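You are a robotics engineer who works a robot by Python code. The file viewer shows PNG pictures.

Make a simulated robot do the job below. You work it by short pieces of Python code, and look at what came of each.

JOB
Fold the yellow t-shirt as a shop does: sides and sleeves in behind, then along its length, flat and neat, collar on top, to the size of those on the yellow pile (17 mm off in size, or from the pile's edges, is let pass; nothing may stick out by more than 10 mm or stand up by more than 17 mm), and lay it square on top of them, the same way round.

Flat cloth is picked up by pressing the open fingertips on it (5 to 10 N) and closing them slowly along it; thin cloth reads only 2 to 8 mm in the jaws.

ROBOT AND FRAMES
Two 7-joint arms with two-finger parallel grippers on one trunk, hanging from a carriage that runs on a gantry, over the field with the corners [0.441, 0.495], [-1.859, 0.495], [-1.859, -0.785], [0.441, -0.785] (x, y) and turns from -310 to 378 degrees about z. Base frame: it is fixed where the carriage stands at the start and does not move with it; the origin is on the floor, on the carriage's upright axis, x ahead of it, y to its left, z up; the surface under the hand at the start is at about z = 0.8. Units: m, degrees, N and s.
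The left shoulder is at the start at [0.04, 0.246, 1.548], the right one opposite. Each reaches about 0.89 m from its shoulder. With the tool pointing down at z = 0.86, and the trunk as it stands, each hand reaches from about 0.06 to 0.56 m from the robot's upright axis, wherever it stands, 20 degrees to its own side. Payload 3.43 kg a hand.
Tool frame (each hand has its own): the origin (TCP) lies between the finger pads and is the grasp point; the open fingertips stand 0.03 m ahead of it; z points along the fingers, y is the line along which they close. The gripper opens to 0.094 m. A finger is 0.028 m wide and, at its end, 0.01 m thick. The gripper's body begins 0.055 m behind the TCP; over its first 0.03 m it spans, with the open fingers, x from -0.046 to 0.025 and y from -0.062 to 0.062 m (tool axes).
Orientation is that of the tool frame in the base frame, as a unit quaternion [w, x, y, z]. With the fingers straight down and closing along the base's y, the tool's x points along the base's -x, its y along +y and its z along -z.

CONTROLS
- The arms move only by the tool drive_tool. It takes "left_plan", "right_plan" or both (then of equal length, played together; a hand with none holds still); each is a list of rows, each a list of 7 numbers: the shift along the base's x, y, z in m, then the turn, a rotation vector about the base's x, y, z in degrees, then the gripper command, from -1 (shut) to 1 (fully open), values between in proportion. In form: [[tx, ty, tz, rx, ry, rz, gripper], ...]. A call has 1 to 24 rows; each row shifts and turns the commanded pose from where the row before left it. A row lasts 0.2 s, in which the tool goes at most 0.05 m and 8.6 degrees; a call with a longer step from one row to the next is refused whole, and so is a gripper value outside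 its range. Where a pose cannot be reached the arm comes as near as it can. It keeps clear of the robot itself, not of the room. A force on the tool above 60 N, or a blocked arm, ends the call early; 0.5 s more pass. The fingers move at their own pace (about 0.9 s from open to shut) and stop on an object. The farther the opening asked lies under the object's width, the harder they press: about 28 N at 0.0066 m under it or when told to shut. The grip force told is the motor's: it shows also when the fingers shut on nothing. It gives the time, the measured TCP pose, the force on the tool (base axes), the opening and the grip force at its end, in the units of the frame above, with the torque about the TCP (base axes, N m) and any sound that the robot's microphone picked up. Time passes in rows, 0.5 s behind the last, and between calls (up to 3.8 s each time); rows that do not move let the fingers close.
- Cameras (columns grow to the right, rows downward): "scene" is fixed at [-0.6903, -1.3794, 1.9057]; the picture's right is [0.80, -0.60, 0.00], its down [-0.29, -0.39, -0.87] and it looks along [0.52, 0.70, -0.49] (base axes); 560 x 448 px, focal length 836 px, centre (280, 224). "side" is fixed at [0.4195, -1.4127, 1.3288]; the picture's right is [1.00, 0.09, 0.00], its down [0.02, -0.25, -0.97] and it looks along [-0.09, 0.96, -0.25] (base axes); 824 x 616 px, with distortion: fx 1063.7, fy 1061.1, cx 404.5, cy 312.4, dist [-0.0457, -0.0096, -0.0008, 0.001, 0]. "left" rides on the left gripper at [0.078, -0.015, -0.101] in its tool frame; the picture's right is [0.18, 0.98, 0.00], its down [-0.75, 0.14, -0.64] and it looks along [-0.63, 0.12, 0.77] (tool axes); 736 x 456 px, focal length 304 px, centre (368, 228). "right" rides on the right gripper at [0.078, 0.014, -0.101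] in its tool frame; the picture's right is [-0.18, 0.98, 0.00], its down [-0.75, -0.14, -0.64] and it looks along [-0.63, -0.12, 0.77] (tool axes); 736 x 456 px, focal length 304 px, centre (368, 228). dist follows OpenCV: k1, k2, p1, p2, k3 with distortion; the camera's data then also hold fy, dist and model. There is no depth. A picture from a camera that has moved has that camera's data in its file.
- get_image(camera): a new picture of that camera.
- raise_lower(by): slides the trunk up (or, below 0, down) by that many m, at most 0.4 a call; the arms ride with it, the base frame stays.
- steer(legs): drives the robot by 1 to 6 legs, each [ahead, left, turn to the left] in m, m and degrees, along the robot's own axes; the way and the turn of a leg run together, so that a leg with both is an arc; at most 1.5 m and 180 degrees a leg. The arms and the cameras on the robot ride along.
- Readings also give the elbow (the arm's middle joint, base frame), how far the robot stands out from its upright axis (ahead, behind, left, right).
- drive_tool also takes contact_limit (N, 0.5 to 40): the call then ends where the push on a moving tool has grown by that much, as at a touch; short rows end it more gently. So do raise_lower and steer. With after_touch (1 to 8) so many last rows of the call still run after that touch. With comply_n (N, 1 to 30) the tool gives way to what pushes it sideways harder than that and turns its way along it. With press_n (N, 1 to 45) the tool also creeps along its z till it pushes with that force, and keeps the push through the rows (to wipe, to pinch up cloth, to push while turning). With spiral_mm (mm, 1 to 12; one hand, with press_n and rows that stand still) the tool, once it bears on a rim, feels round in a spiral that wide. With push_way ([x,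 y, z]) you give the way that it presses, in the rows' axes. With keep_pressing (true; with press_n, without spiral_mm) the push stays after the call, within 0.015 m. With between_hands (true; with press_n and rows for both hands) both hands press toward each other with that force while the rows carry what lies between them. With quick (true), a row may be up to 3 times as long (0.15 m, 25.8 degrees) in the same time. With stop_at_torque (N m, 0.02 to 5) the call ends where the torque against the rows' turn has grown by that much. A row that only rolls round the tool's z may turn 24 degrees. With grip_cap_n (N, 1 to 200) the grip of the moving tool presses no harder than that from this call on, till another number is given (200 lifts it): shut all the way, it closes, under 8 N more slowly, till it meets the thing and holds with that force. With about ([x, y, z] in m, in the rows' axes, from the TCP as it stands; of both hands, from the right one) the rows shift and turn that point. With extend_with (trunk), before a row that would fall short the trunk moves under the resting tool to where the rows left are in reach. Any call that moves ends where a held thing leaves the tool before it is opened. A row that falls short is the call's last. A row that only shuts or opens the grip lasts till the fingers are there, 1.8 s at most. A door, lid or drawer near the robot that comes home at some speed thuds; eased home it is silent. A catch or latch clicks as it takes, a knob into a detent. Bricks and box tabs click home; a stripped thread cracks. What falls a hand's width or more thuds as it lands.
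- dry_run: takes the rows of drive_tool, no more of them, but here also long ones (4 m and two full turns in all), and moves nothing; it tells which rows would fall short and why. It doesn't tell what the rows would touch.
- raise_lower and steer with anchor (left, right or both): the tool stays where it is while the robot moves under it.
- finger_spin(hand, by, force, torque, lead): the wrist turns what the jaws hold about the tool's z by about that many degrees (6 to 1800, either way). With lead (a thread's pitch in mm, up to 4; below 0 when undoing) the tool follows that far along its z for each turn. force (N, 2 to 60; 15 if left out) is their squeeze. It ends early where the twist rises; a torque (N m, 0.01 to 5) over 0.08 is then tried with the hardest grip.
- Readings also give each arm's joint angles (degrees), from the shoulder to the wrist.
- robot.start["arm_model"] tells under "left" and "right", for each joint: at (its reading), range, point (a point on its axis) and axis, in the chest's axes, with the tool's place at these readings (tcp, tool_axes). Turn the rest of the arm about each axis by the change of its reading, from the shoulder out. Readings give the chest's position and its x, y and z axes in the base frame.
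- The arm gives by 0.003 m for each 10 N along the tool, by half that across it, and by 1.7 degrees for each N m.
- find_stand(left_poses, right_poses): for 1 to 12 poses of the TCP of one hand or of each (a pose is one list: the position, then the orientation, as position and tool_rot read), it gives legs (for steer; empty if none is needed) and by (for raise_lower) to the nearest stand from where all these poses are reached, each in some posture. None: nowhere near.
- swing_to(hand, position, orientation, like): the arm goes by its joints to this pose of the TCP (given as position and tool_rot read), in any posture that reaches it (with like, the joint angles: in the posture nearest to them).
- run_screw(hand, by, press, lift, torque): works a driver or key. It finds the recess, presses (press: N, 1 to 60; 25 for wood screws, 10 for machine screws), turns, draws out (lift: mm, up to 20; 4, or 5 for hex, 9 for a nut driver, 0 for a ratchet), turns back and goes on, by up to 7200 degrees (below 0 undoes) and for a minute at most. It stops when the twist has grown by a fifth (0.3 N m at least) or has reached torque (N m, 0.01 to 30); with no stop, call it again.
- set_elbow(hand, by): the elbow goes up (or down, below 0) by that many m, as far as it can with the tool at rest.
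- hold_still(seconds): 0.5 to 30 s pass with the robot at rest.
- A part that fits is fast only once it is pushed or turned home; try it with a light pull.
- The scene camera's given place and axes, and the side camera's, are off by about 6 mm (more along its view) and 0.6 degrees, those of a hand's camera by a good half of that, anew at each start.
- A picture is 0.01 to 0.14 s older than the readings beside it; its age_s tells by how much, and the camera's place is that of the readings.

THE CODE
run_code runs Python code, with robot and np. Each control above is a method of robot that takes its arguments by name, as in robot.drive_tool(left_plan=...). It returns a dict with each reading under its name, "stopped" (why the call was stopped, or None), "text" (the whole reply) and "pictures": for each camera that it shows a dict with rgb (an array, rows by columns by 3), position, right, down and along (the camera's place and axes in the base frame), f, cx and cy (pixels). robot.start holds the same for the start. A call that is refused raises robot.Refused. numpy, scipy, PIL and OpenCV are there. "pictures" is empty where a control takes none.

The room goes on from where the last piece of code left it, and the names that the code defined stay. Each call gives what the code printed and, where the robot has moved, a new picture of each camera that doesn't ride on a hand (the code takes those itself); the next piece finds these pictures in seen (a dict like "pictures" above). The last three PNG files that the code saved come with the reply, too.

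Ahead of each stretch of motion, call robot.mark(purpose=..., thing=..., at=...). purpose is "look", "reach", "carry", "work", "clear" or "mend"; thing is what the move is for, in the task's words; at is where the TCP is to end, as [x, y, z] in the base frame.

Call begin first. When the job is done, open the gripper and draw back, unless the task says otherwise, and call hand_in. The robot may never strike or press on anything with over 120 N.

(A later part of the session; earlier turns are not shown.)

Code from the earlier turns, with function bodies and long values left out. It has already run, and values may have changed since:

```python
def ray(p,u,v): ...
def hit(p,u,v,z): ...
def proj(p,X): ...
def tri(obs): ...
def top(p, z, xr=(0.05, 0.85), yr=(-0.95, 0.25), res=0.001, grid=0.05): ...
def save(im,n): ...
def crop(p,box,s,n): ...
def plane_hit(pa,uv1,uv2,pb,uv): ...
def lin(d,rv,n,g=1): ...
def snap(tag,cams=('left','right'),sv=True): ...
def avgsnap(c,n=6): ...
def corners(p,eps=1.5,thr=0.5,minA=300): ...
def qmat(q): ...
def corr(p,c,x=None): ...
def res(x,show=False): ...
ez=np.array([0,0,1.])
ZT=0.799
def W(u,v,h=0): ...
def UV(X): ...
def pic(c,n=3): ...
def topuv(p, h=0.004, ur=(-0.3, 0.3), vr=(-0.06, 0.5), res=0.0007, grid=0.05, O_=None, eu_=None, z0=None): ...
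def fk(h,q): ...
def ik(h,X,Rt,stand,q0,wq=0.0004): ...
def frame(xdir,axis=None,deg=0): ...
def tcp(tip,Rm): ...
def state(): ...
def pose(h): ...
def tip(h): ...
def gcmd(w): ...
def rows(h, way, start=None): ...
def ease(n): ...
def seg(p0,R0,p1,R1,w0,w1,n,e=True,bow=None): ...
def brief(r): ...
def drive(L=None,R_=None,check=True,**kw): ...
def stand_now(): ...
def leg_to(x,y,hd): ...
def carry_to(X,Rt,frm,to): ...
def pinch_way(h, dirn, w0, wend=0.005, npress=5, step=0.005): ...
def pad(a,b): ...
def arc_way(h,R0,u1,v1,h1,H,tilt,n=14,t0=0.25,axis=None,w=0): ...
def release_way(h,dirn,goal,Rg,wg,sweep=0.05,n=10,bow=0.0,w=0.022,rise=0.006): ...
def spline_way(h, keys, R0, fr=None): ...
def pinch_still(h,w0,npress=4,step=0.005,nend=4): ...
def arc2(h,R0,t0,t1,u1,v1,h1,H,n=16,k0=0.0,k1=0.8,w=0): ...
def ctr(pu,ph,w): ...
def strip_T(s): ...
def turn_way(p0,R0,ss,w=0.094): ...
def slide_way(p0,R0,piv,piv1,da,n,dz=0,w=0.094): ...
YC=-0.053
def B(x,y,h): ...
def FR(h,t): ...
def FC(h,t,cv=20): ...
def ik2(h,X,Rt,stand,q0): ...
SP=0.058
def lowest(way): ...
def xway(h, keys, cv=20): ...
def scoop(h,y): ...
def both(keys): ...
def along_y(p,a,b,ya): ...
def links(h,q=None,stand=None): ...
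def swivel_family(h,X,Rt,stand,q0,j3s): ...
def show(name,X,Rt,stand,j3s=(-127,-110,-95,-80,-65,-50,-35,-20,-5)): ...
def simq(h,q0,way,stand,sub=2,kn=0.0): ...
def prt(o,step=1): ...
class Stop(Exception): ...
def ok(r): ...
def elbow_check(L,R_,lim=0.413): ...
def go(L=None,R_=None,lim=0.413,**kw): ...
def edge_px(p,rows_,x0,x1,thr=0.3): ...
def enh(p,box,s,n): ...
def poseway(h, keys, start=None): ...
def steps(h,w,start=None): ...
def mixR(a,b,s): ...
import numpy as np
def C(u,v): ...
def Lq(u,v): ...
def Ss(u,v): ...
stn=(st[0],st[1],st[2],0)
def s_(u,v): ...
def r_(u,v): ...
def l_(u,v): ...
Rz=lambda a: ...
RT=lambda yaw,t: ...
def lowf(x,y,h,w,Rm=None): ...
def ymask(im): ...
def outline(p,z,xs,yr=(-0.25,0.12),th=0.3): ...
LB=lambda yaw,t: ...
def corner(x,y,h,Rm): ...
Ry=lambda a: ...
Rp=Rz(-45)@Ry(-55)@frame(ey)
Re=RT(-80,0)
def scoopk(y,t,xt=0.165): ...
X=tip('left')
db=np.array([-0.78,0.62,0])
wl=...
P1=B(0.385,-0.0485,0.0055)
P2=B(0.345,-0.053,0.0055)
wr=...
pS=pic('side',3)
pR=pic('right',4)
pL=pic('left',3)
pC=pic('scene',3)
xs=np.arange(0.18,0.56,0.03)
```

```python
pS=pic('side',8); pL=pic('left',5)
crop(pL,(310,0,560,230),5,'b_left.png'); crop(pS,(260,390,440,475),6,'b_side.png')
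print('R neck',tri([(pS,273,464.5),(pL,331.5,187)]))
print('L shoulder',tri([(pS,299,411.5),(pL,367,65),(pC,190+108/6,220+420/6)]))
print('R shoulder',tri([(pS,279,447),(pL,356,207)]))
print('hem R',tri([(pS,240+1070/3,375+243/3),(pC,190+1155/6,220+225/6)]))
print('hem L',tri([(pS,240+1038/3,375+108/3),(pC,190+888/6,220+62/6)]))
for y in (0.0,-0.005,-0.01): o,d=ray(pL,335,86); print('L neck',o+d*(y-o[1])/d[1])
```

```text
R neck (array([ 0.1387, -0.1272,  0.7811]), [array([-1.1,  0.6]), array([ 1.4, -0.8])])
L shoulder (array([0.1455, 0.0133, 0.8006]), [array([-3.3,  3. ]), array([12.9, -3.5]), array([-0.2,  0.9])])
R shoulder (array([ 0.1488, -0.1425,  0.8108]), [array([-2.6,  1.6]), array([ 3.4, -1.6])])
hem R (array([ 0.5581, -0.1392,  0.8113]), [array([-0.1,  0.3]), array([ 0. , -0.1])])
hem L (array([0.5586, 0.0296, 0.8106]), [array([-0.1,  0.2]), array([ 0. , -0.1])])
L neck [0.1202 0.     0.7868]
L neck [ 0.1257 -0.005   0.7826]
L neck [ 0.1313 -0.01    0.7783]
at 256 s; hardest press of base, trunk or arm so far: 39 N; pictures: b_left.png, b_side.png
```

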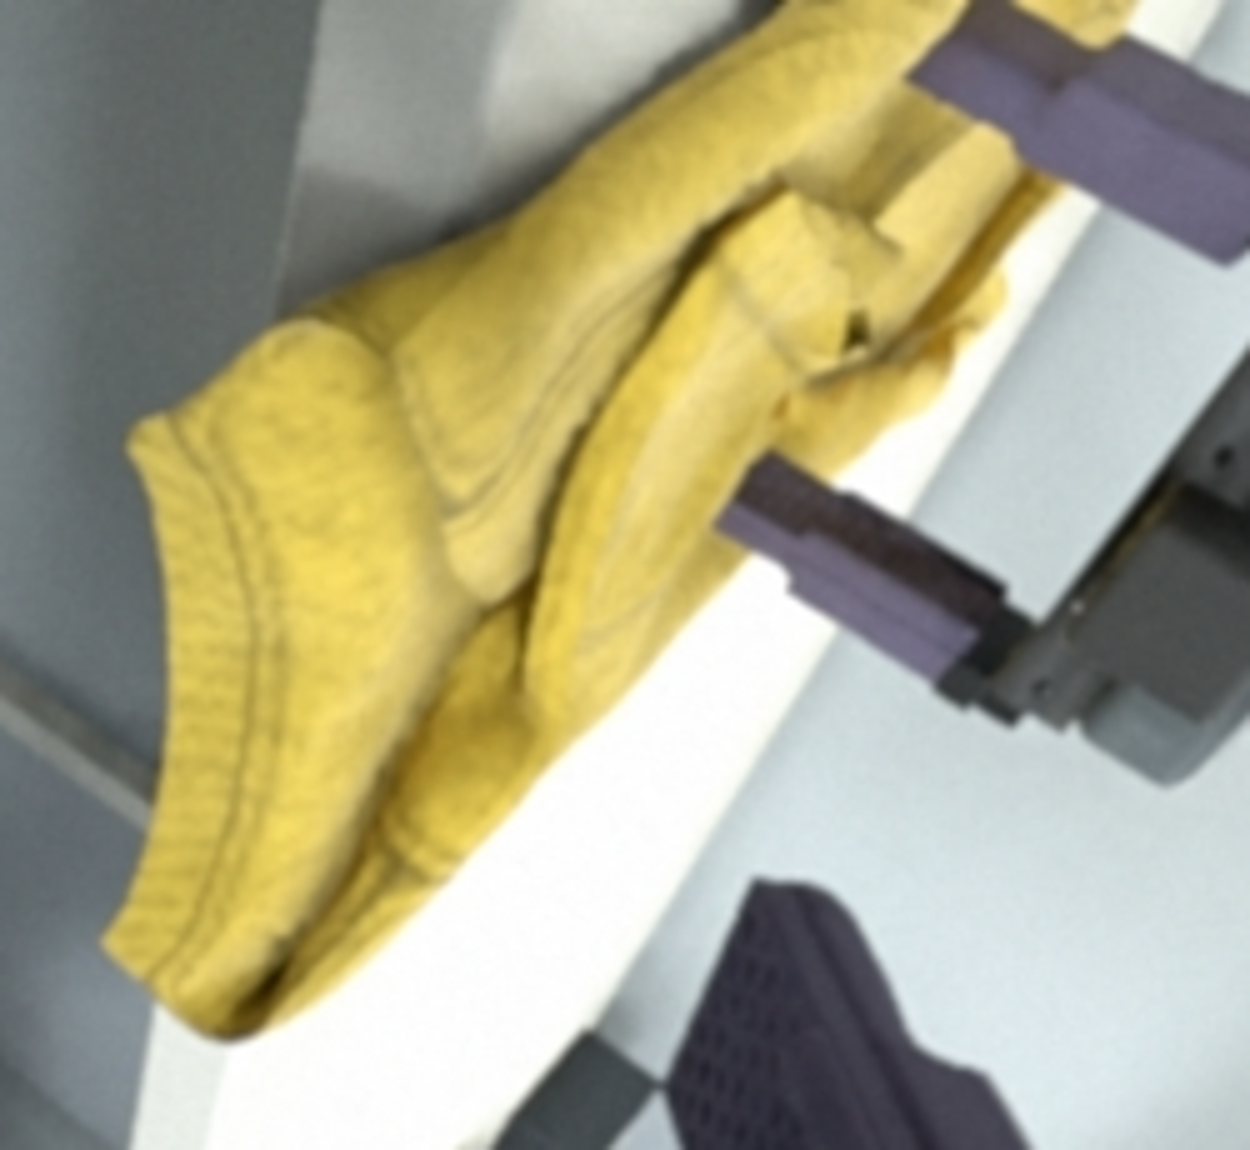

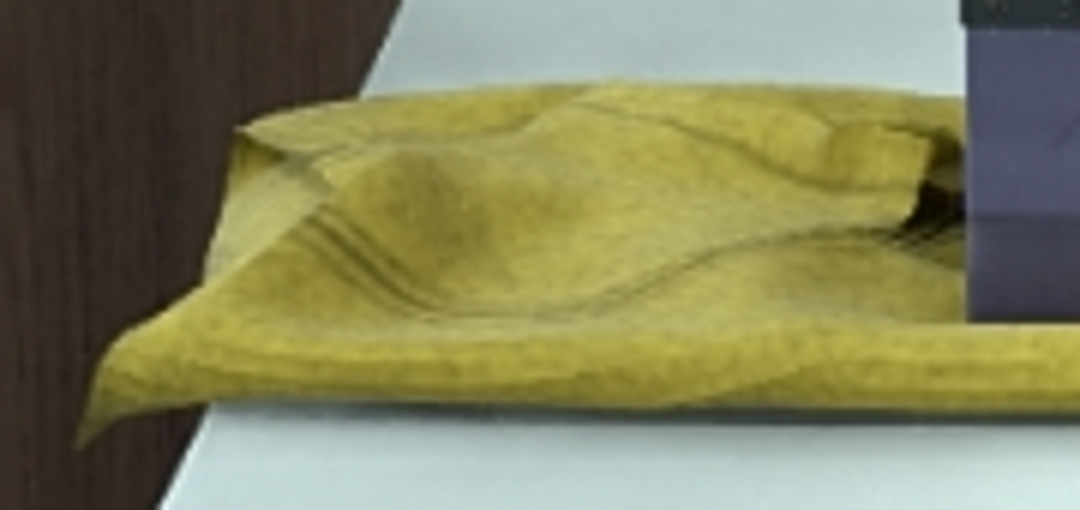

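```python
robot.mark(purpose='work',thing="yellow t-shirt's right sleeve, pressed flat",at=[0.212,-0.07,0.84])
Ra=RT(-55,4); Pa=B(0.212,-0.068,0.0095)
wr=poseway('right',[0.092,(2,B(0.342,-0.054,0.04),RT(-6,0),0.09),(6,B(0.27,-0.07,0.075),RT(-34,2),0.045),(9,B(0.213,-0.075,0.058),Ra,0.022),(12,Pa+0.008*ez,Ra,0.022),(14,Pa,Ra,0.022),(15,Pa,Ra,0.022)])
print(steps('right',wr),lowest(wr)); prt(simq('right',state()['right_joint angles'],wr,stn),4)
go(None,wr)
robot.mark(purpose='reach',thing="yellow t-shirt's right shoulder",at=[0.046,-0.121,0.865])
Rf=FC('right',-56)
wr=poseway('right',[0.022,(3,Pa+0.05*ez,mixR(Ra,Rf,0.12),0.03),(8,B(0.14,-0.095,0.095),mixR(Ra,Rf,0.6),0.06),(13,B(0.072,YC-SP,0.05),Rf,0.09)])
print(steps('right',wr),lowest(wr)); prt(simq('right',state()['right_joint angles'],wr,stn),4)
go(None,wr)
pS=pic('side',5); pR=pic('right',4); pL=pic('left',4); pC=pic('scene',3)
crop(pL,(310,0,560,230),4,'b_left.png'); crop(pR,(180,0,430,230),4,'b_right.png'); crop(pS,(240,375,620,505),3,'b_side.png')
```

```text
(np.float64(0.0246), np.float64(7.03)) [0.025 0.04  0.052 0.063 0.071 0.074 0.071 0.065 0.057 0.044 0.027 0.016 0.011 0.008 0.008]
    [ 20.  12. -84.  73. -41. -57. -58.] 0.0 [ 0.295 -0.341  1.231]
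    [  9.  21. -78.  92. -37. -68. -40.] 0.0 [ 0.236 -0.391  1.225]
    [  8.  24. -95.  95.  -6. -68. -25.] 0.0 [ 0.218 -0.412  1.229]
    [  8.  20. -96.  83.  -4. -61. -25.] 0.0 [ 0.219 -0.384  1.221]
    [  8.  19. -96.  83.  -4. -61. -25.] 0.0 [ 0.219 -0.383  1.221]
  sim right elbow x max 0.295 j2 min 12.1 err 0.0 end [  8.  19. -96.  83.  -4. -61. -25.]
t 259.1 stopped None
  left tip uvh [-0.3339  0.3584  0.0498] tcp [0.0459, 0.0157, 0.8647] F [-1.9, 0.5, -0.8] open 0.0897 grip 0.0 q [-36.8, -3.7, -59.2, 23.1, 65.8, 46.1, -37.4]
  right tip uvh [-0.2027  0.2662  0.0082] tcp [0.2097, -0.0699, 0.8371] F [0.9, 1.5, 3.6] open 0.0219 grip 0.0 q [6.9, 19.5, -95.6, 82.5, -3.2, -60.3, -26.9]
  stand [0.138, -0.0559, -0.1] [0.1382, -0.0536, 1.5488]
  > right joints allow a turn about the tool's z of: [190.0, -220.0]
  > hardest press of base, trunk or arm so far: 39 N
  > stops so far: 4, the hardest at 80 N
  elbows [-0.011, 0.144, 1.27] [0.214, -0.384, 1.221]
(np.float64(0.023), np.float64(5.67)) [0.026 0.043 0.055 0.062 0.068 0.072 0.073 0.07  0.064 0.053 0.039 0.022 0.002]
    [  8.  22. -99.  88.   1. -62. -27.] 0.0 [ 0.221 -0.396  1.225]
    [  20.   20. -132.   96.   46.  -64.  -32.] 0.0 [ 0.269 -0.392  1.233]
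    [  -3.   17. -134.   77.   84.  -36.  -47.] 0.0 [ 0.14 -0.38  1.22]
    [-37.  -3. -61.  24.  67.  44. -37.] 0.0001 [-0.011 -0.254  1.269]
    [-37.  -3. -61.  24.  67.  44. -37.] 0.0001 [-0.011 -0.254  1.269]
  sim right elbow x max 0.268 j2 min -3.2 err 0.0001 end [-37.  -3. -61.  24.  66.  45. -37.]
t 263.7 stopped None
  left tip uvh [-0.3338  0.3585  0.0498] tcp [0.0459, 0.0158, 0.8647] F [-1.2, 0.3, -1.5] open 0.0897 grip 0.2 q [-36.8, -3.7, -59.6, 22.9, 66.3, 45.8, -37.0]
  right tip uvh [-0.3465  0.2427  0.0501] tcp [0.0485, -0.1211, 0.8648] F [1.7, 2.8, 0.0] open 0.0897 grip 0.0 q [-40.8, 1.1, -53.3, 36.7, 53.7, 47.7, -50.7]
  stand [0.138, -0.0559, -0.1] [0.1381, -0.0536, 1.5483]
  > right joints allow a turn about the tool's z of: [330.0, -60.0]
  > hardest press of base, trunk or arm so far: 39 N
  > stops so far: 4, the hardest at 80 N
  elbows [-0.01, 0.144, 1.269] [-0.03, -0.281, 1.279]
at 264 s; hardest press of base, trunk or arm so far: 39 N; pictures: scene, side, b_left.png, b_right.png, b_side.png
```

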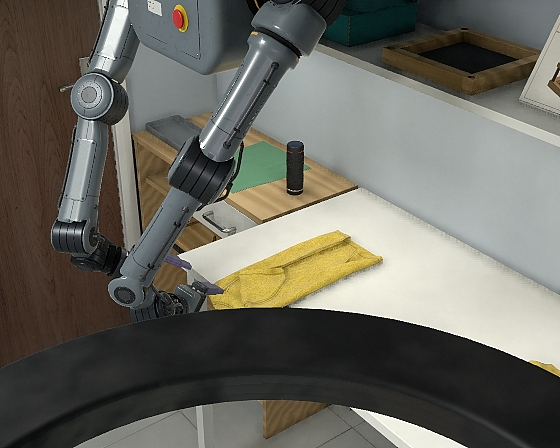

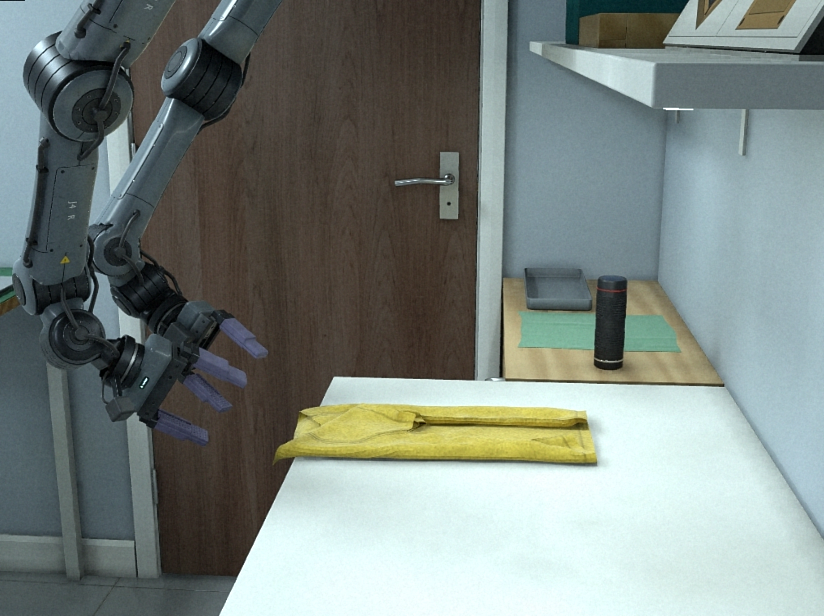

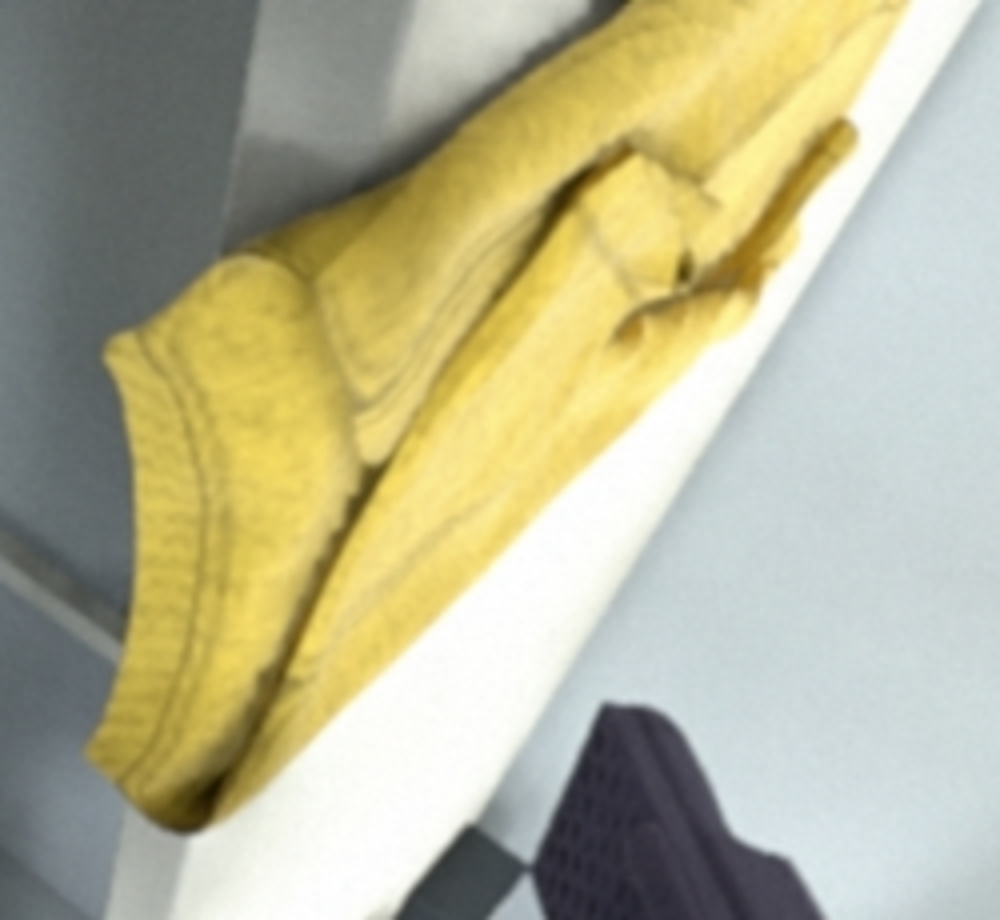

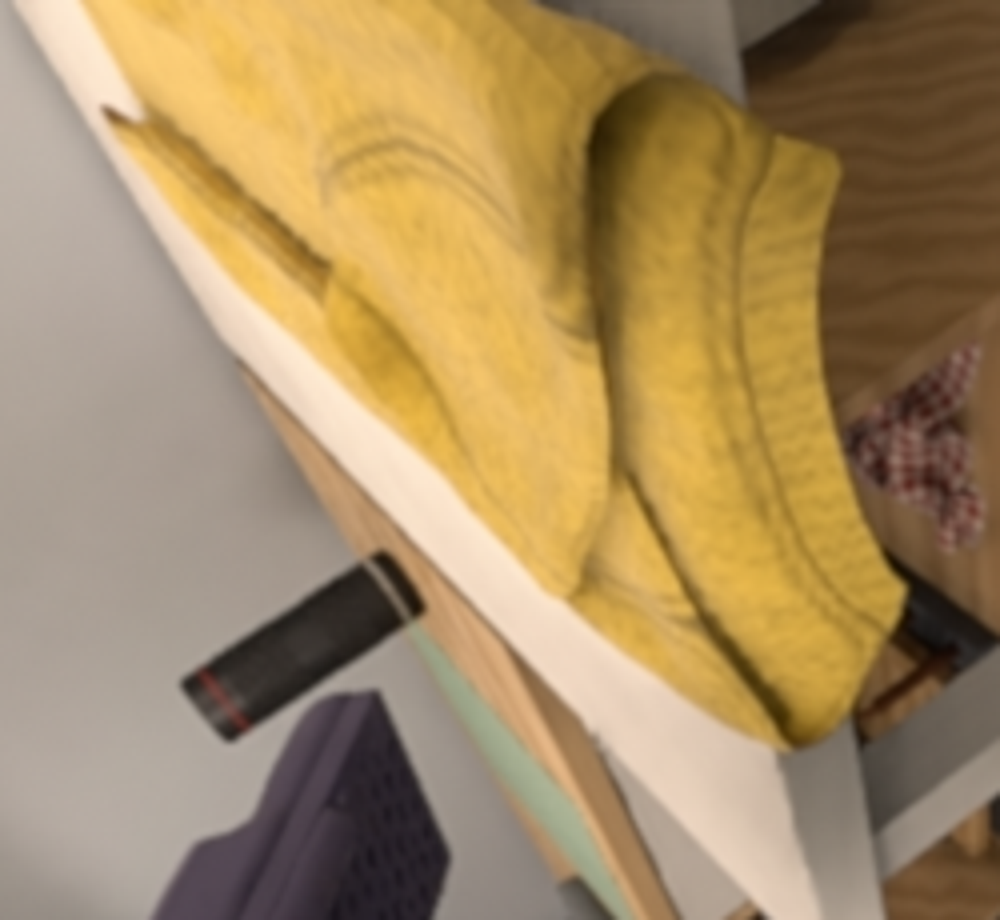

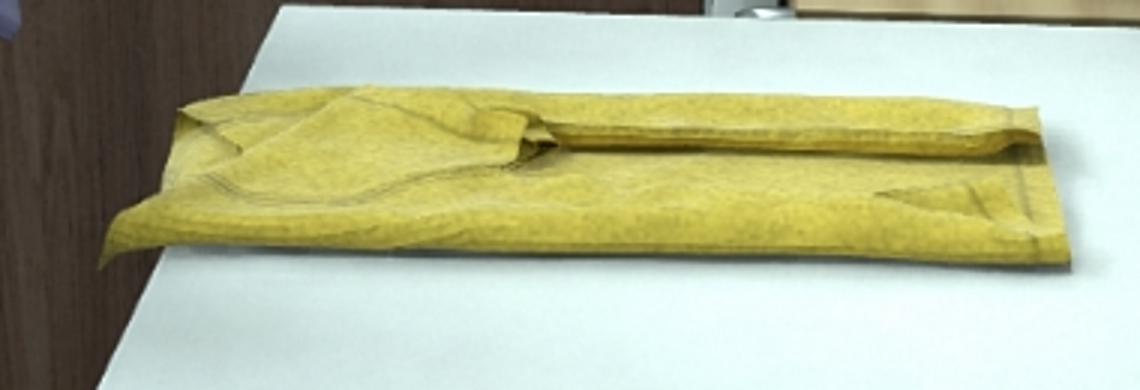

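```python
l4=lambda u,v:(pL,310+u/4,v/4); r4=lambda u,v:(pR,180+u/4,v/4)
print('L neck',tri([l4(103,352),r4(905,592)]))
print('R neck',tri([l4(85,752),r4(840,168)]))
print('L shoulder',tri([l4(240,255),r4(790,748)]))
print('R shoulder',tri([l4(185,830),r4(655,72)]))
print('L armhole top',tri([l4(362,415),r4(697,615)]))
print('R armhole top',tri([l4(292,680),r4(600,345)]))
print('R sleeve tip',tri([l4(632,150),r4(572,595),(pS,240+368/3,375+87/3)]))
for t in (56,):
    for h,y in (('left',-0.004),('right',-0.113)):
        w=xway(h,scoopk(y,t)); print(h,[ (tuple((X+0.03*R_[:,2]).round(3))) for X,R_,_ in w][-1])
```

```text
L neck (array([ 0.1422, -0.0215,  0.7701]), [array([-0.4, -0.1]), array([-0.3,  0. ])])
R neck (array([ 0.1341, -0.1257,  0.7814]), [array([-0.7, -0.1]), array([-1.2,  0.2])])
L shoulder (array([0.1452, 0.0102, 0.8002]), [array([8.5, 2.4]), array([ 5.5, -1.1])])
R shoulder (array([ 0.1446, -0.1461,  0.8059]), [array([-3.1, -0.7]), array([-5.9,  1.8])])
L armhole top (array([ 0.1701, -0.0246,  0.8104]), [array([-1.7, -0.5]), array([-1.4,  0.4])])
R armhole top (array([ 0.1686, -0.098 ,  0.814 ]), [array([-1.6, -0.5]), array([-2.2,  0.7])])
R sleeve tip (array([0.239 , 0.0101, 0.8187]), [array([-0. , -5.6]), array([-4.3, -1. ]), array([-2.7,  1. ])])
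left (np.float64(0.167), np.float64(-0.004), np.float64(0.802))
right (np.float64(0.167), np.float64(-0.113), np.float64(0.802))
at 264 s; hardest press of base, trunk or arm so far: 39 N; pictures: none, as the robot has not moved
```

```python
GY={'left':-0.002,'right':-0.120}
robot.mark(purpose='reach',thing="yellow t-shirt's shoulders",at=[0.143,-0.13,0.818])
ways={}
for h in ('left','right'):
    X=tip(h); k=scoopk(GY[h],56)
    k=[(0,X[0],X[1],X[2]-ZT,-56,0.09)]+[(a[0]+2,)+a[1:] for a in k[1:]]
    w=xway(h,k); w[-1]=(w[-1][0],w[-1][1],0); ways[h]=w+[w[-1]]; print(steps(h,ways[h]))
    prt(simq(h,state()[h+'_joint angles'],ways[h],stn),4)
go(ways['left'],ways['right'])
pS=pic('side',5); pR=pic('right',4); pL=pic('left',4); pC=pic('scene',3)
crop(pL,(280,0,620,290),3,'b_left.png'); crop(pR,(120,0,460,290),3,'b_right.png'); crop(pS,(240,375,620,505),3,'b_side.png')
```

```text
(np.float64(0.0255), np.float64(0.29))
    [-35.  -7. -47.  20.  54.  56. -47.] 0.0 [0.006 0.131 1.261]
    [-28.  -6. -46.  21.  45.  51. -52.] 0.0 [0.042 0.136 1.242]
    [-31.   4. -58.  41.  49.  35. -50.] 0.0 [0.02  0.189 1.247]
    [-30.   1. -55.  36.  48.  39. -50.] 0.0 [0.022 0.174 1.247]
    [-30.  -0. -54.  33.  48.  41. -50.] 0.0 [0.024 0.167 1.246]
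(np.float64(0.0254), np.float64(0.25))
    [-38.  -2. -47.  29.  49.  53. -52.] 0.0 [-0.011 -0.263  1.267]
    [-30.  -2. -45.  29.  41.  49. -55.] 0.0 [ 0.027 -0.267  1.245]
    [-33.   6. -53.  45.  43.  37. -55.] 0.0 [ 0.01  -0.31   1.253]
    [-33.   4. -51.  41.  43.  41. -55.] 0.0 [ 0.012 -0.298  1.251]
    [-32.   3. -50.  39.  42.  42. -55.] 0.0 [ 0.014 -0.292  1.25 ]
  sim left elbow x max 0.045 j2 min -8.7 err 0.0 end [-30.  -0. -54.  33.  48.  41. -51.]
  sim right elbow x max 0.031 j2 min -5.7 err 0.0 end [-32.   3. -50.  39.  42.  42. -55.]
t 267.8 stopped None
  left tip uvh [-0.2364  0.3385  0.0088] tcp [0.1447, 0.0089, 0.823] F [-0.1, 4.4, 15.9] open 0.0045 grip 8.6 q [-36.5, 0.6, -35.8, 44.3, 23.5, 47.2, -74.1]
  right tip uvh [-0.253   0.2215  0.0058] tcp [0.1439, -0.1299, 0.8203] F [1.2, 0.8, 4.7] open 0.0066 grip 22.7 q [-29.6, 1.4, -56.8, 32.5, 51.2, 40.3, -45.9]
  stand [0.138, -0.0558, -0.1] [0.1384, -0.0534, 1.5488]
  > left joints allow a turn about the tool's z of: [130.0, -320.0]
  > right joints allow a turn about the tool's z of: [320.0, -100.0]
  > hardest press of base, trunk or arm so far: 39 N
  > stops so far: 4, the hardest at 80 N
  elbows [-0.003, 0.178, 1.261] [0.025, -0.282, 1.245]
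at 268 s; hardest press of base, trunk or arm so far: 39 N; pictures: scene, side, b_left.png, b_right.png, b_side.png
```

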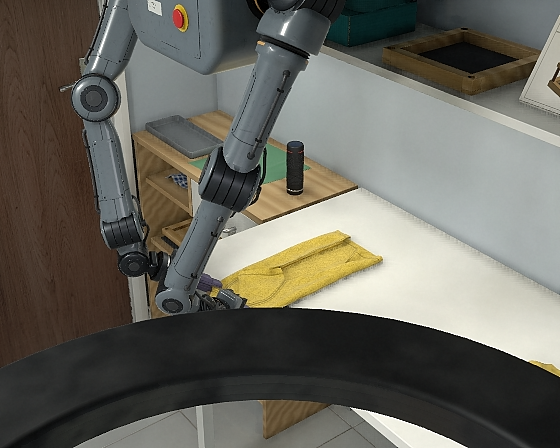

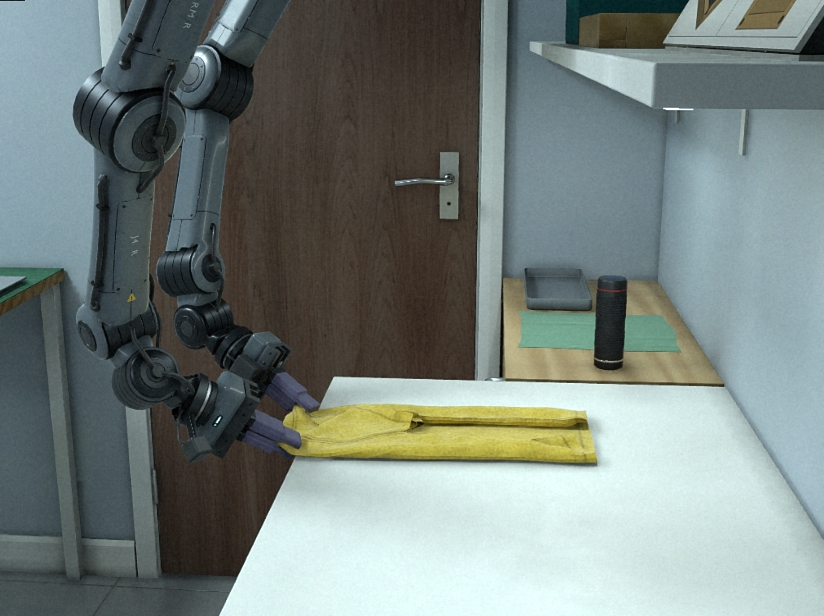

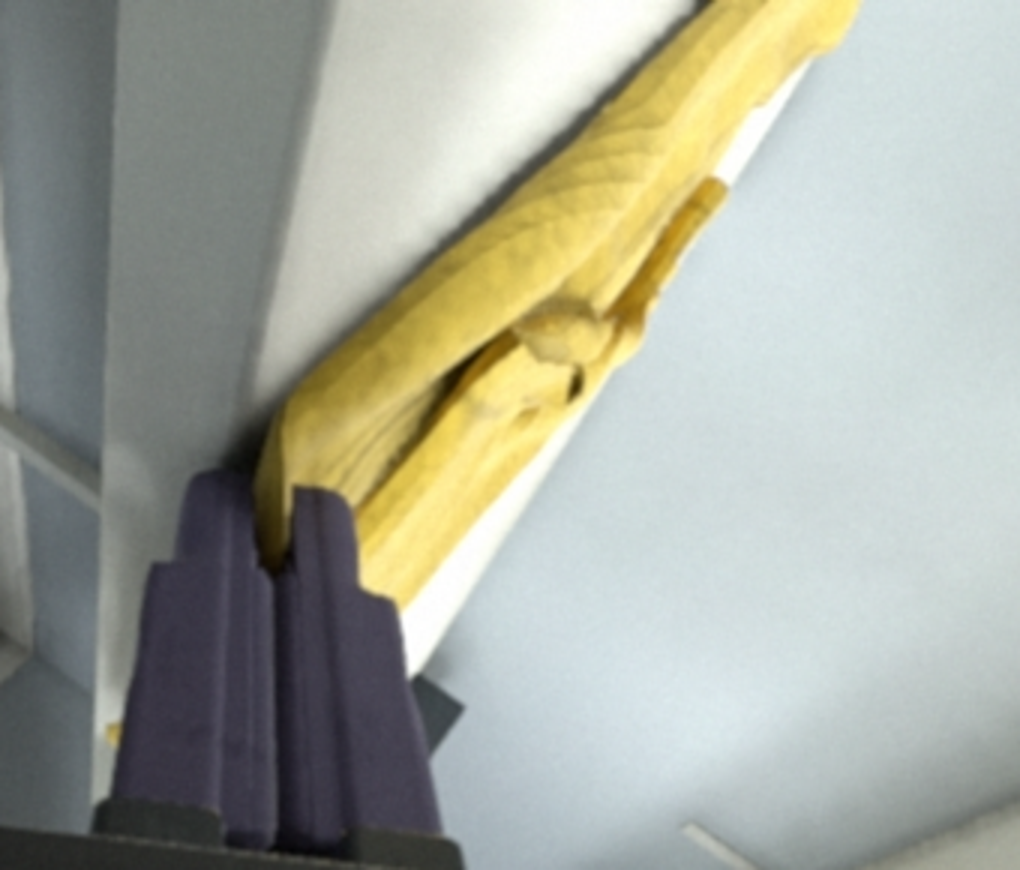

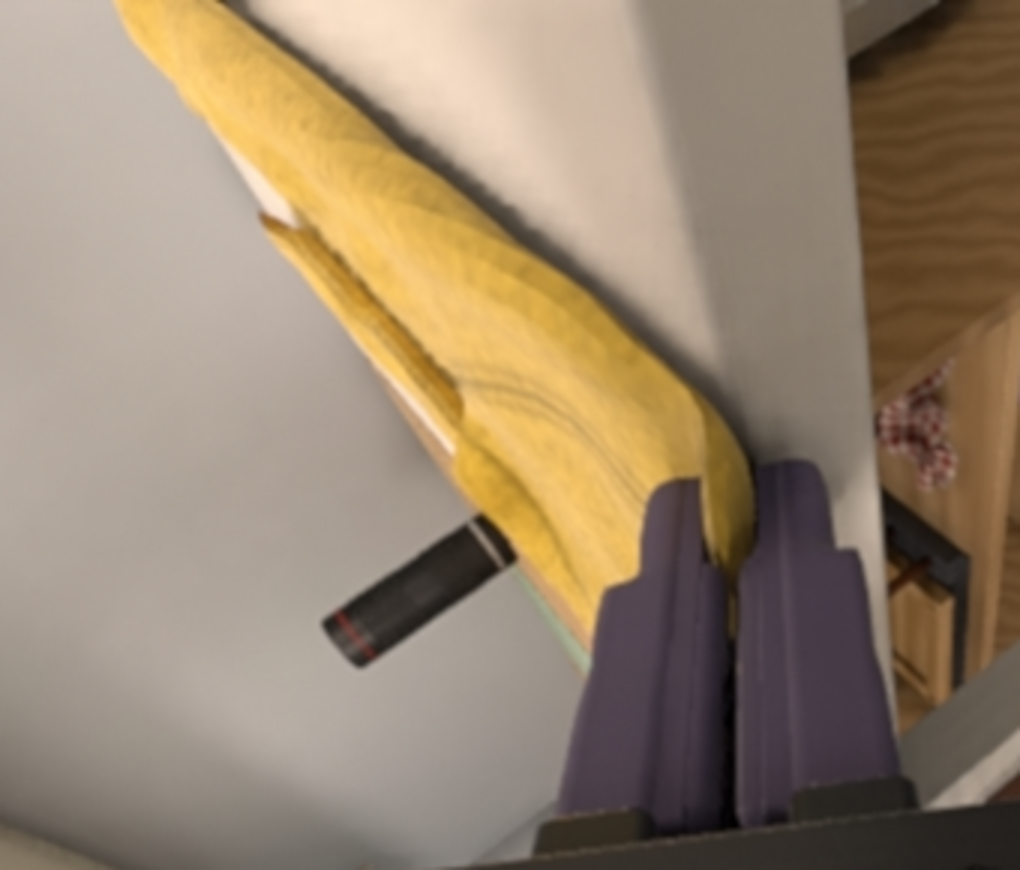

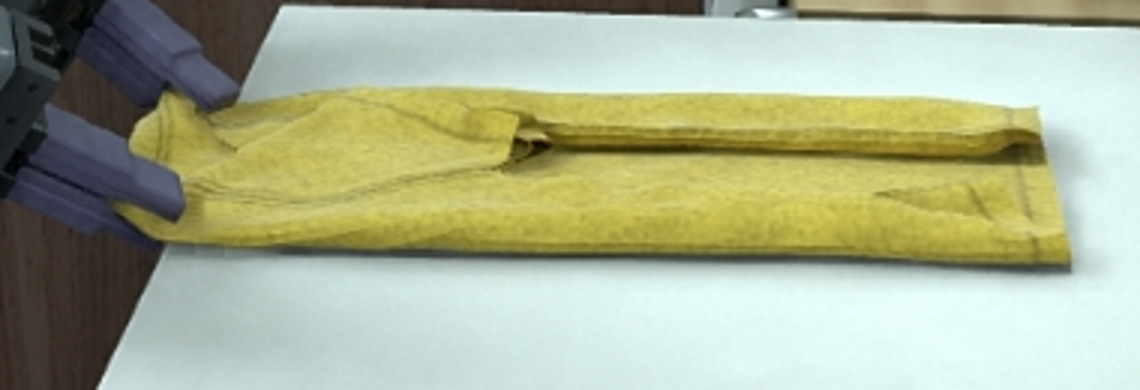

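```python
YC=-0.056; SP=0.059
robot.mark(purpose='work',thing="yellow t-shirt, folded along its length",at=[0.058,YC,0.948])
L_,R_w=both([(0,0,0,-56,0),(3,0.160,0.034,-52,0),(8,0.115,0.092,-40,0),(13,0.073,0.124,-30,0)])
print(steps('left',L_),steps('right',R_w))
go(L_,R_w)
pS=pic('side',5); pR=pic('right',3); pL=pic('left',3); pC=pic('scene',3)
save(pL['rgb'],'b_left.png'); save(pR['rgb'],'b_right.png'); crop(pS,(180,290,560,505),3,'b_side.png')
```

```text
(np.float64(0.0167), np.float64(2.63)) (np.float64(0.0166), np.float64(2.63))
  sim left elbow x max -0.018 j2 min 3.4 err 0.0 end [-64.  19. -41.  97.  23.   3. -76.]
  sim right elbow x max 0.015 j2 min 6.2 err 0.0 end [-45.  31. -71.  95.  47.  -5. -60.]
t 270.9 stopped None
  left tip uvh [-0.3321  0.3546  0.1195] tcp [0.0579, 0.0123, 0.9432] F [-0.2, -0.6, -0.9] open 0.0039 grip 27.7 q [-61.3, 21.3, -45.8, 96.8, 26.8, 1.3, -73.2]
  right tip uvh [-0.3475  0.2381  0.1219] tcp [0.0576, -0.1257, 0.9455] F [1.6, 1.4, -0.2] open 0.0063 grip 22.5 q [-43.4, 31.4, -74.4, 94.7, 49.0, -6.5, -58.6]
  stand [0.138, -0.0558, -0.1] [0.1382, -0.0537, 1.5481]
  > left joints allow a turn about the tool's z of: [120.0, -250.0]
  > right joints allow a turn about the tool's z of: [250.0, -130.0]
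  > hardest press of base, trunk or arm so far: 39 N
  > stops so far: 4, the hardest at 80 N
  elbows [-0.095, 0.295, 1.373] [-0.025, -0.451, 1.321]
at 272 s; hardest press of base, trunk or arm so far: 39 N; pictures: scene, side, b_left.png, b_right.png, b_side.png
```

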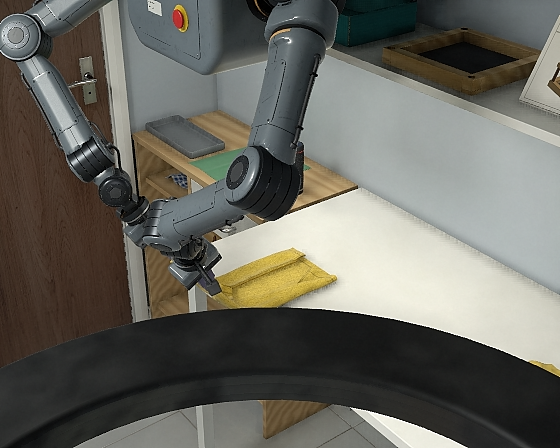

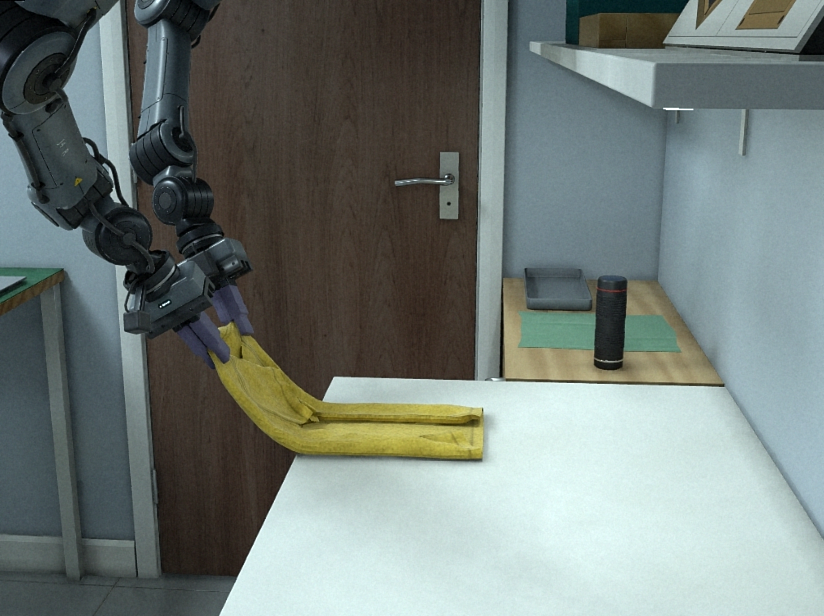

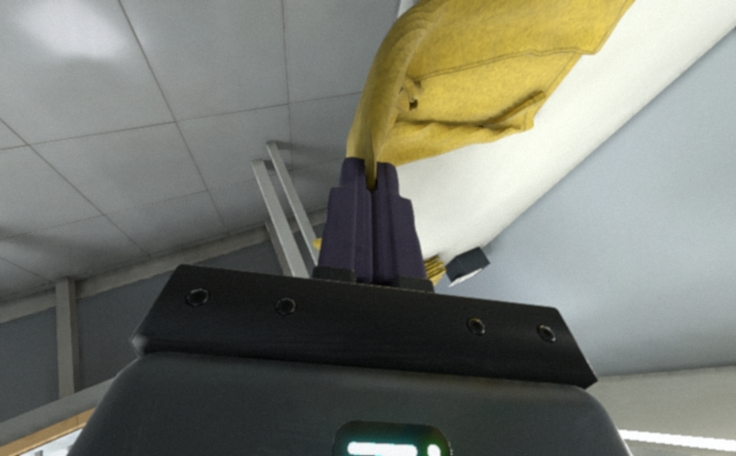

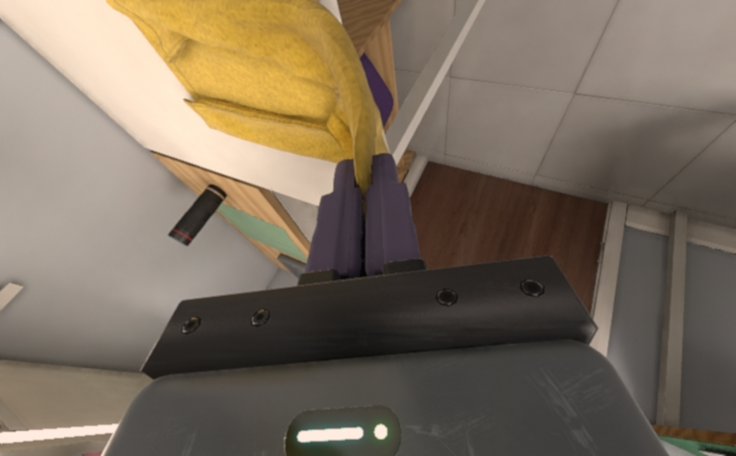

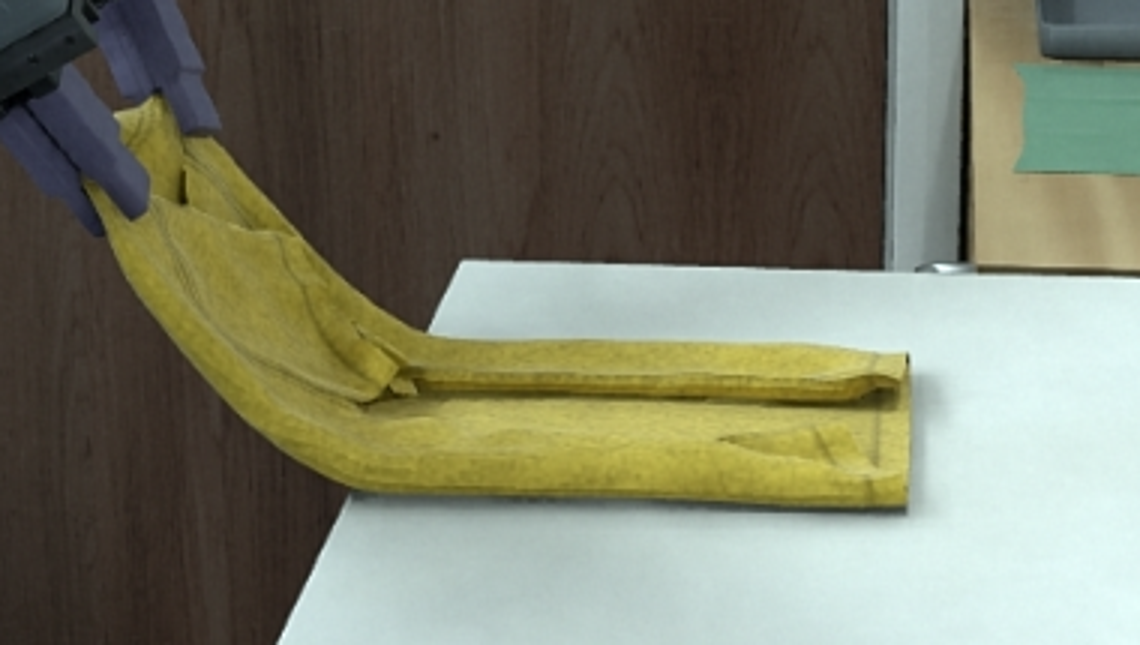

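```python
crop(pC,(270,235,350,300),10,'b_scene.png')
print('hem R',tri([(pS,180+908/3,290+487/3),(pC,337.3,278.5)]))
print('hem L',tri([(pS,180+908/3,290+357/3),(pC,293,248.3)]))
print('hem mid',hit(pS,180+911/3,290+430/3,ZT+0.004))
xs=np.arange(0.18,0.42,0.03)
for a,b in zip(outline(pS,ZT+0.003,xs),outline(pC,ZT+0.006,xs)): print(*[float(v) if v is not None else None for v in (a[0],a[1],b[1],b[2])])
keys=[(0,0,0,-30,0),(5,0.15,0.126,-20,0),(9,0.215,0.124,-10,0),(12,0.252,0.119,0,0),(16,0.296,0.096,26,0),(19,0.330,0.066,44,0),(23,0.37,0.03,52,0),(27,0.42,0.05,52,0)]
L_,R_w=both(keys)
for h,w in (('left',L_),('right',R_w)): print(h,steps(h,w)); prt(simq(h,state()[h+'_joint angles'],w,stn),3)
```

```text
hem R (array([ 0.4133, -0.1383,  0.8098]), [array([-0.9,  1.7]), array([ 0.1, -1. ])])
hem L (array([0.4125, 0.0325, 0.8089]), [array([-0.1,  0.2]), array([ 0. , -0.2])])
hem mid [ 0.415  -0.0475  0.803 ]
0.18 -0.1345 -0.109 0.0285
0.21 -0.1355 -0.1325 0.0445
0.24 -0.136 -0.141 0.0475
0.27 -0.134 -0.1765 0.0485
0.3 -0.133 -0.139 0.0495
0.33 -0.135 -0.1395 0.0485
0.36 -0.137 -0.141 0.048
0.39 -0.138 -0.1405 0.0435
left (np.float64(0.0189), np.float64(7.19))
    [-61.  22. -45.  99.  26.  -2. -73.] 0.0 [-0.092  0.298  1.371]
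    [-58.  23. -43. 107.  21. -17. -71.] 0.0 [-0.079  0.306  1.357]
    [-52.  23. -39. 112.  13. -33. -65.] 0.0 [-0.058  0.306  1.332]
    [-45.  20. -32. 113.  -4. -49. -53.] 0.0 [-0.033  0.292  1.3  ]
    [-38.   4. -13. 108. -39. -65. -40.] 0.0 [-0.007  0.208  1.263]
    [-21. -23.  15.  89. -53. -94. -50.] 0.0 [0.091 0.07  1.243]
    [  -2.  -19.   21.   61.  -39. -103.  -55.] 0.0 [0.196 0.09  1.224]
    [ 16. -12.  18.  28. -25. -93. -62.] 0.0 [0.298 0.134 1.235]
    [ 28. -11.  18.  10.  -0. -86. -83.] 0.0012 [0.36  0.138 1.265]
    [ 30. -11.  19.  10.   0. -88. -82.] 0.0015 [0.372 0.138 1.274]
right (np.float64(0.0189), np.float64(7.19))
    [-42.  33. -74.  98.  47. -10. -58.] 0.0 [-0.018 -0.458  1.319]
    [-38.  36. -70. 106.  40. -23. -56.] 0.0 [ 0.006 -0.474  1.312]
    [-33.  38. -65. 112.  27. -37. -48.] 0.0 [ 0.035 -0.485  1.301]
    [-27.  37. -55. 114.   1. -48. -30.] 0.0 [ 0.063 -0.485  1.286]
    [-21.  29. -39. 108. -44. -53.  -2.] 0.0 [ 0.091 -0.445  1.253]
    [ -2.  17. -33.  82. -83. -46.  23.] 0.0 [ 0.193 -0.382  1.218]
    [ 24.   8. -53.  39. -84. -21.  20.] 0.0 [ 0.333 -0.325  1.246]
    [  39.   -8. -147.   16.  -37.   67.   62.] 0.0 [ 0.369 -0.235  1.274]
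    [  42.   -6. -147.   18.  -30.   67.   69.] 0.003 [ 0.383 -0.245  1.282]
    [  45.   -6. -147.   19.  -30.   68.   70.] 0.0033 [ 0.396 -0.246  1.292]
at 272 s; hardest press of base, trunk or arm so far: 39 N; pictures: b_scene.png
```

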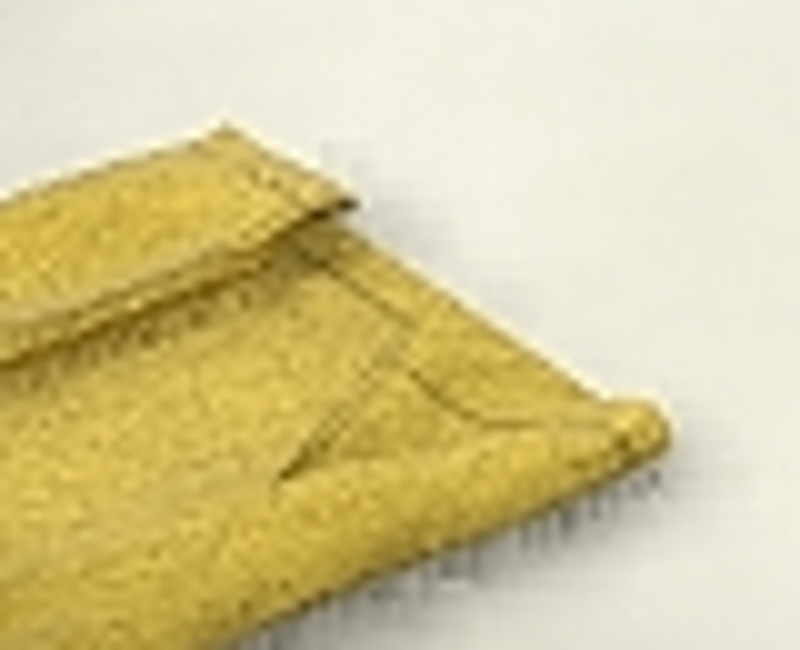

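```python
YC=-0.049
keys=[(0,0,0,-30,0),(5,0.15,0.126,-20,0),(9,0.218,0.124,-10,0),(12,0.258,0.12,0,0),(16,0.302,0.097,22,0),(19,0.338,0.066,38,0),(23,0.378,0.032,48,0),(27,0.425,0.05,48,0)]
L_,R_w=both(keys)
```

```text
at 272 s; hardest press of base, trunk or arm so far: 39 N; pictures: none, as the robot has not moved
```

```python
for h,w in (('left',L_),('right',R_w)):
    X,Rm=pose(h); q0=state()[h+'_joint angles']
    fam=swivel_family(h,X,Rm,stn,q0,np.arange(round(q0[2]),-148,-8))
    for q,c,E in fam[::(2 if h=='left' else 1)]:
        if c>1e-6: continue
        o=simq(h,q,w,stn); Q=np.array([a[0] for a in o]); dq=np.abs(np.diff(np.r_[[q],Q],axis=0)).max()
        print(h,q.round(0),E.round(3),'| elbx',round(max(a[2][0] for a in o[:23]),3),round(max(a[2][0] for a in o),3),'j2min',Q[:,1].min().round(0),'dq',dq.round(0),'err',round(max(a[1] for a in o[:23]),4),round(o[-1][1],4),Q[22].round(0))
```

```text
left [-61.  21. -46.  97.  27.   1. -73.] [-0.094  0.295  1.373] | elbx 0.311 0.359 j2min -22.0 dq 15.0 err 0.0 0.0 [ 18. -10.  17.  25. -32. -89. -56.]
left [-51.  28. -62.  96.  40.  -3. -64.] [-0.056  0.327  1.341] | elbx 0.372 0.376 j2min -8.0 dq 28.0 err 0.0 0.0 [ 28.  -5.  11.   5. -39. -77. -49.]
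left [-41.  31. -78.  94.  51.  -9. -57.] [-0.015  0.342  1.312] | elbx 0.372 0.376 j2min -8.0 dq 28.0 err 0.0 0.0 [ 28.  -5.  11.   5. -39. -77. -49.]
left [-30.  32. -94.  92.  60. -15. -50.] [0.026 0.346 1.285] | elbx 0.385 0.399 j2min -8.0 dq 48.0 err 0.0001 0.0013 [  41.   -8. -145.   16.  -39.   64.   60.]
left [ -19.   30. -110.   91.   69.  -22.  -44.] [0.068 0.338 1.261] | elbx 0.386 0.399 j2min -8.0 dq 32.0 err 0.0 0.0013 [  41.   -8. -145.   16.  -39.   64.   60.]
left [  -9.   26. -126.   89.   78.  -31.  -39.] [0.11  0.318 1.239] | elbx 0.39 0.399 j2min -7.0 dq 26.0 err 0.0 0.0013 [  41.   -7. -144.   17.  -39.   64.   60.]
left [  -1.   19. -142.   86.   87.  -41.  -34.] [0.15  0.285 1.222] | elbx 0.398 0.399 j2min -7.0 dq 20.0 err 0.0 0.0013 [  41.   -7. -144.   18.  -38.   64.   61.]
right [-44.  31. -74.  95.  49.  -6. -59.] [-0.027 -0.45   1.321] | elbx 0.371 0.374 j2min -9.0 dq 28.0 err 0.0 0.0 [ 28.  -7.  11.   6. -37. -78. -50.]
right [-38.  32. -82.  94.  54.  -9. -55.] [-0.006 -0.455  1.307] | elbx 0.371 0.374 j2min -9.0 dq 28.0 err 0.0 0.0 [ 28.  -7.  11.   6. -37. -78. -50.]
right [-33.  33. -90.  93.  59. -12. -52.] [ 0.014 -0.456  1.294] | elbx 0.373 0.374 j2min -9.0 dq 35.0 err 0.0 0.0 [ 28.  -6.  11.   6. -37. -77. -50.]
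right [-27.  32. -98.  92.  63. -16. -49.] [ 0.035 -0.455  1.281] | elbx 0.384 0.398 j2min -9.0 dq 49.0 err 0.0001 0.0016 [  40.   -9. -146.   16.  -37.   65.   62.]
right [ -22.   32. -106.   91.   68.  -19.  -46.] [ 0.055 -0.451  1.269] | elbx 0.385 0.398 j2min -9.0 dq 41.0 err 0.0001 0.0016 [  40.   -9. -146.   16.  -37.   65.   62.]
right [ -17.   30. -114.   90.   72.  -23.  -44.] [ 0.076 -0.445  1.257] | elbx 0.386 0.398 j2min -9.0 dq 34.0 err 0.0 0.0016 [  40.   -9. -146.   16.  -37.   65.   62.]
right [ -12.   28. -122.   89.   76.  -28.  -41.] [ 0.097 -0.435  1.246] | elbx 0.387 0.398 j2min -9.0 dq 27.0 err 0.0 0.0016 [  40.   -9. -146.   16.  -37.   65.   62.]
right [  -7.   25. -130.   88.   81.  -32.  -38.] [ 0.118 -0.422  1.236] | elbx 0.39 0.398 j2min -8.0 dq 25.0 err 0.0 0.0016 [  41.   -8. -146.   16.  -37.   65.   62.]
right [  -3.   22. -138.   87.   86.  -38.  -36.] [ 0.137 -0.405  1.227] | elbx 0.394 0.398 j2min -8.0 dq 22.0 err 0.0 0.0016 [  41.   -8. -146.   17.  -36.   64.   63.]
right [   1.   17. -146.   86.   91.  -43.  -33.] [ 0.156 -0.385  1.219] | elbx 0.395 0.398 j2min -8.0 dq 22.0 err 0.0 0.0016 [  41.   -8. -146.   17.  -36.   64.   63.]
at 272 s; hardest press of base, trunk or arm so far: 39 N; pictures: none, as the robot has not moved
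```

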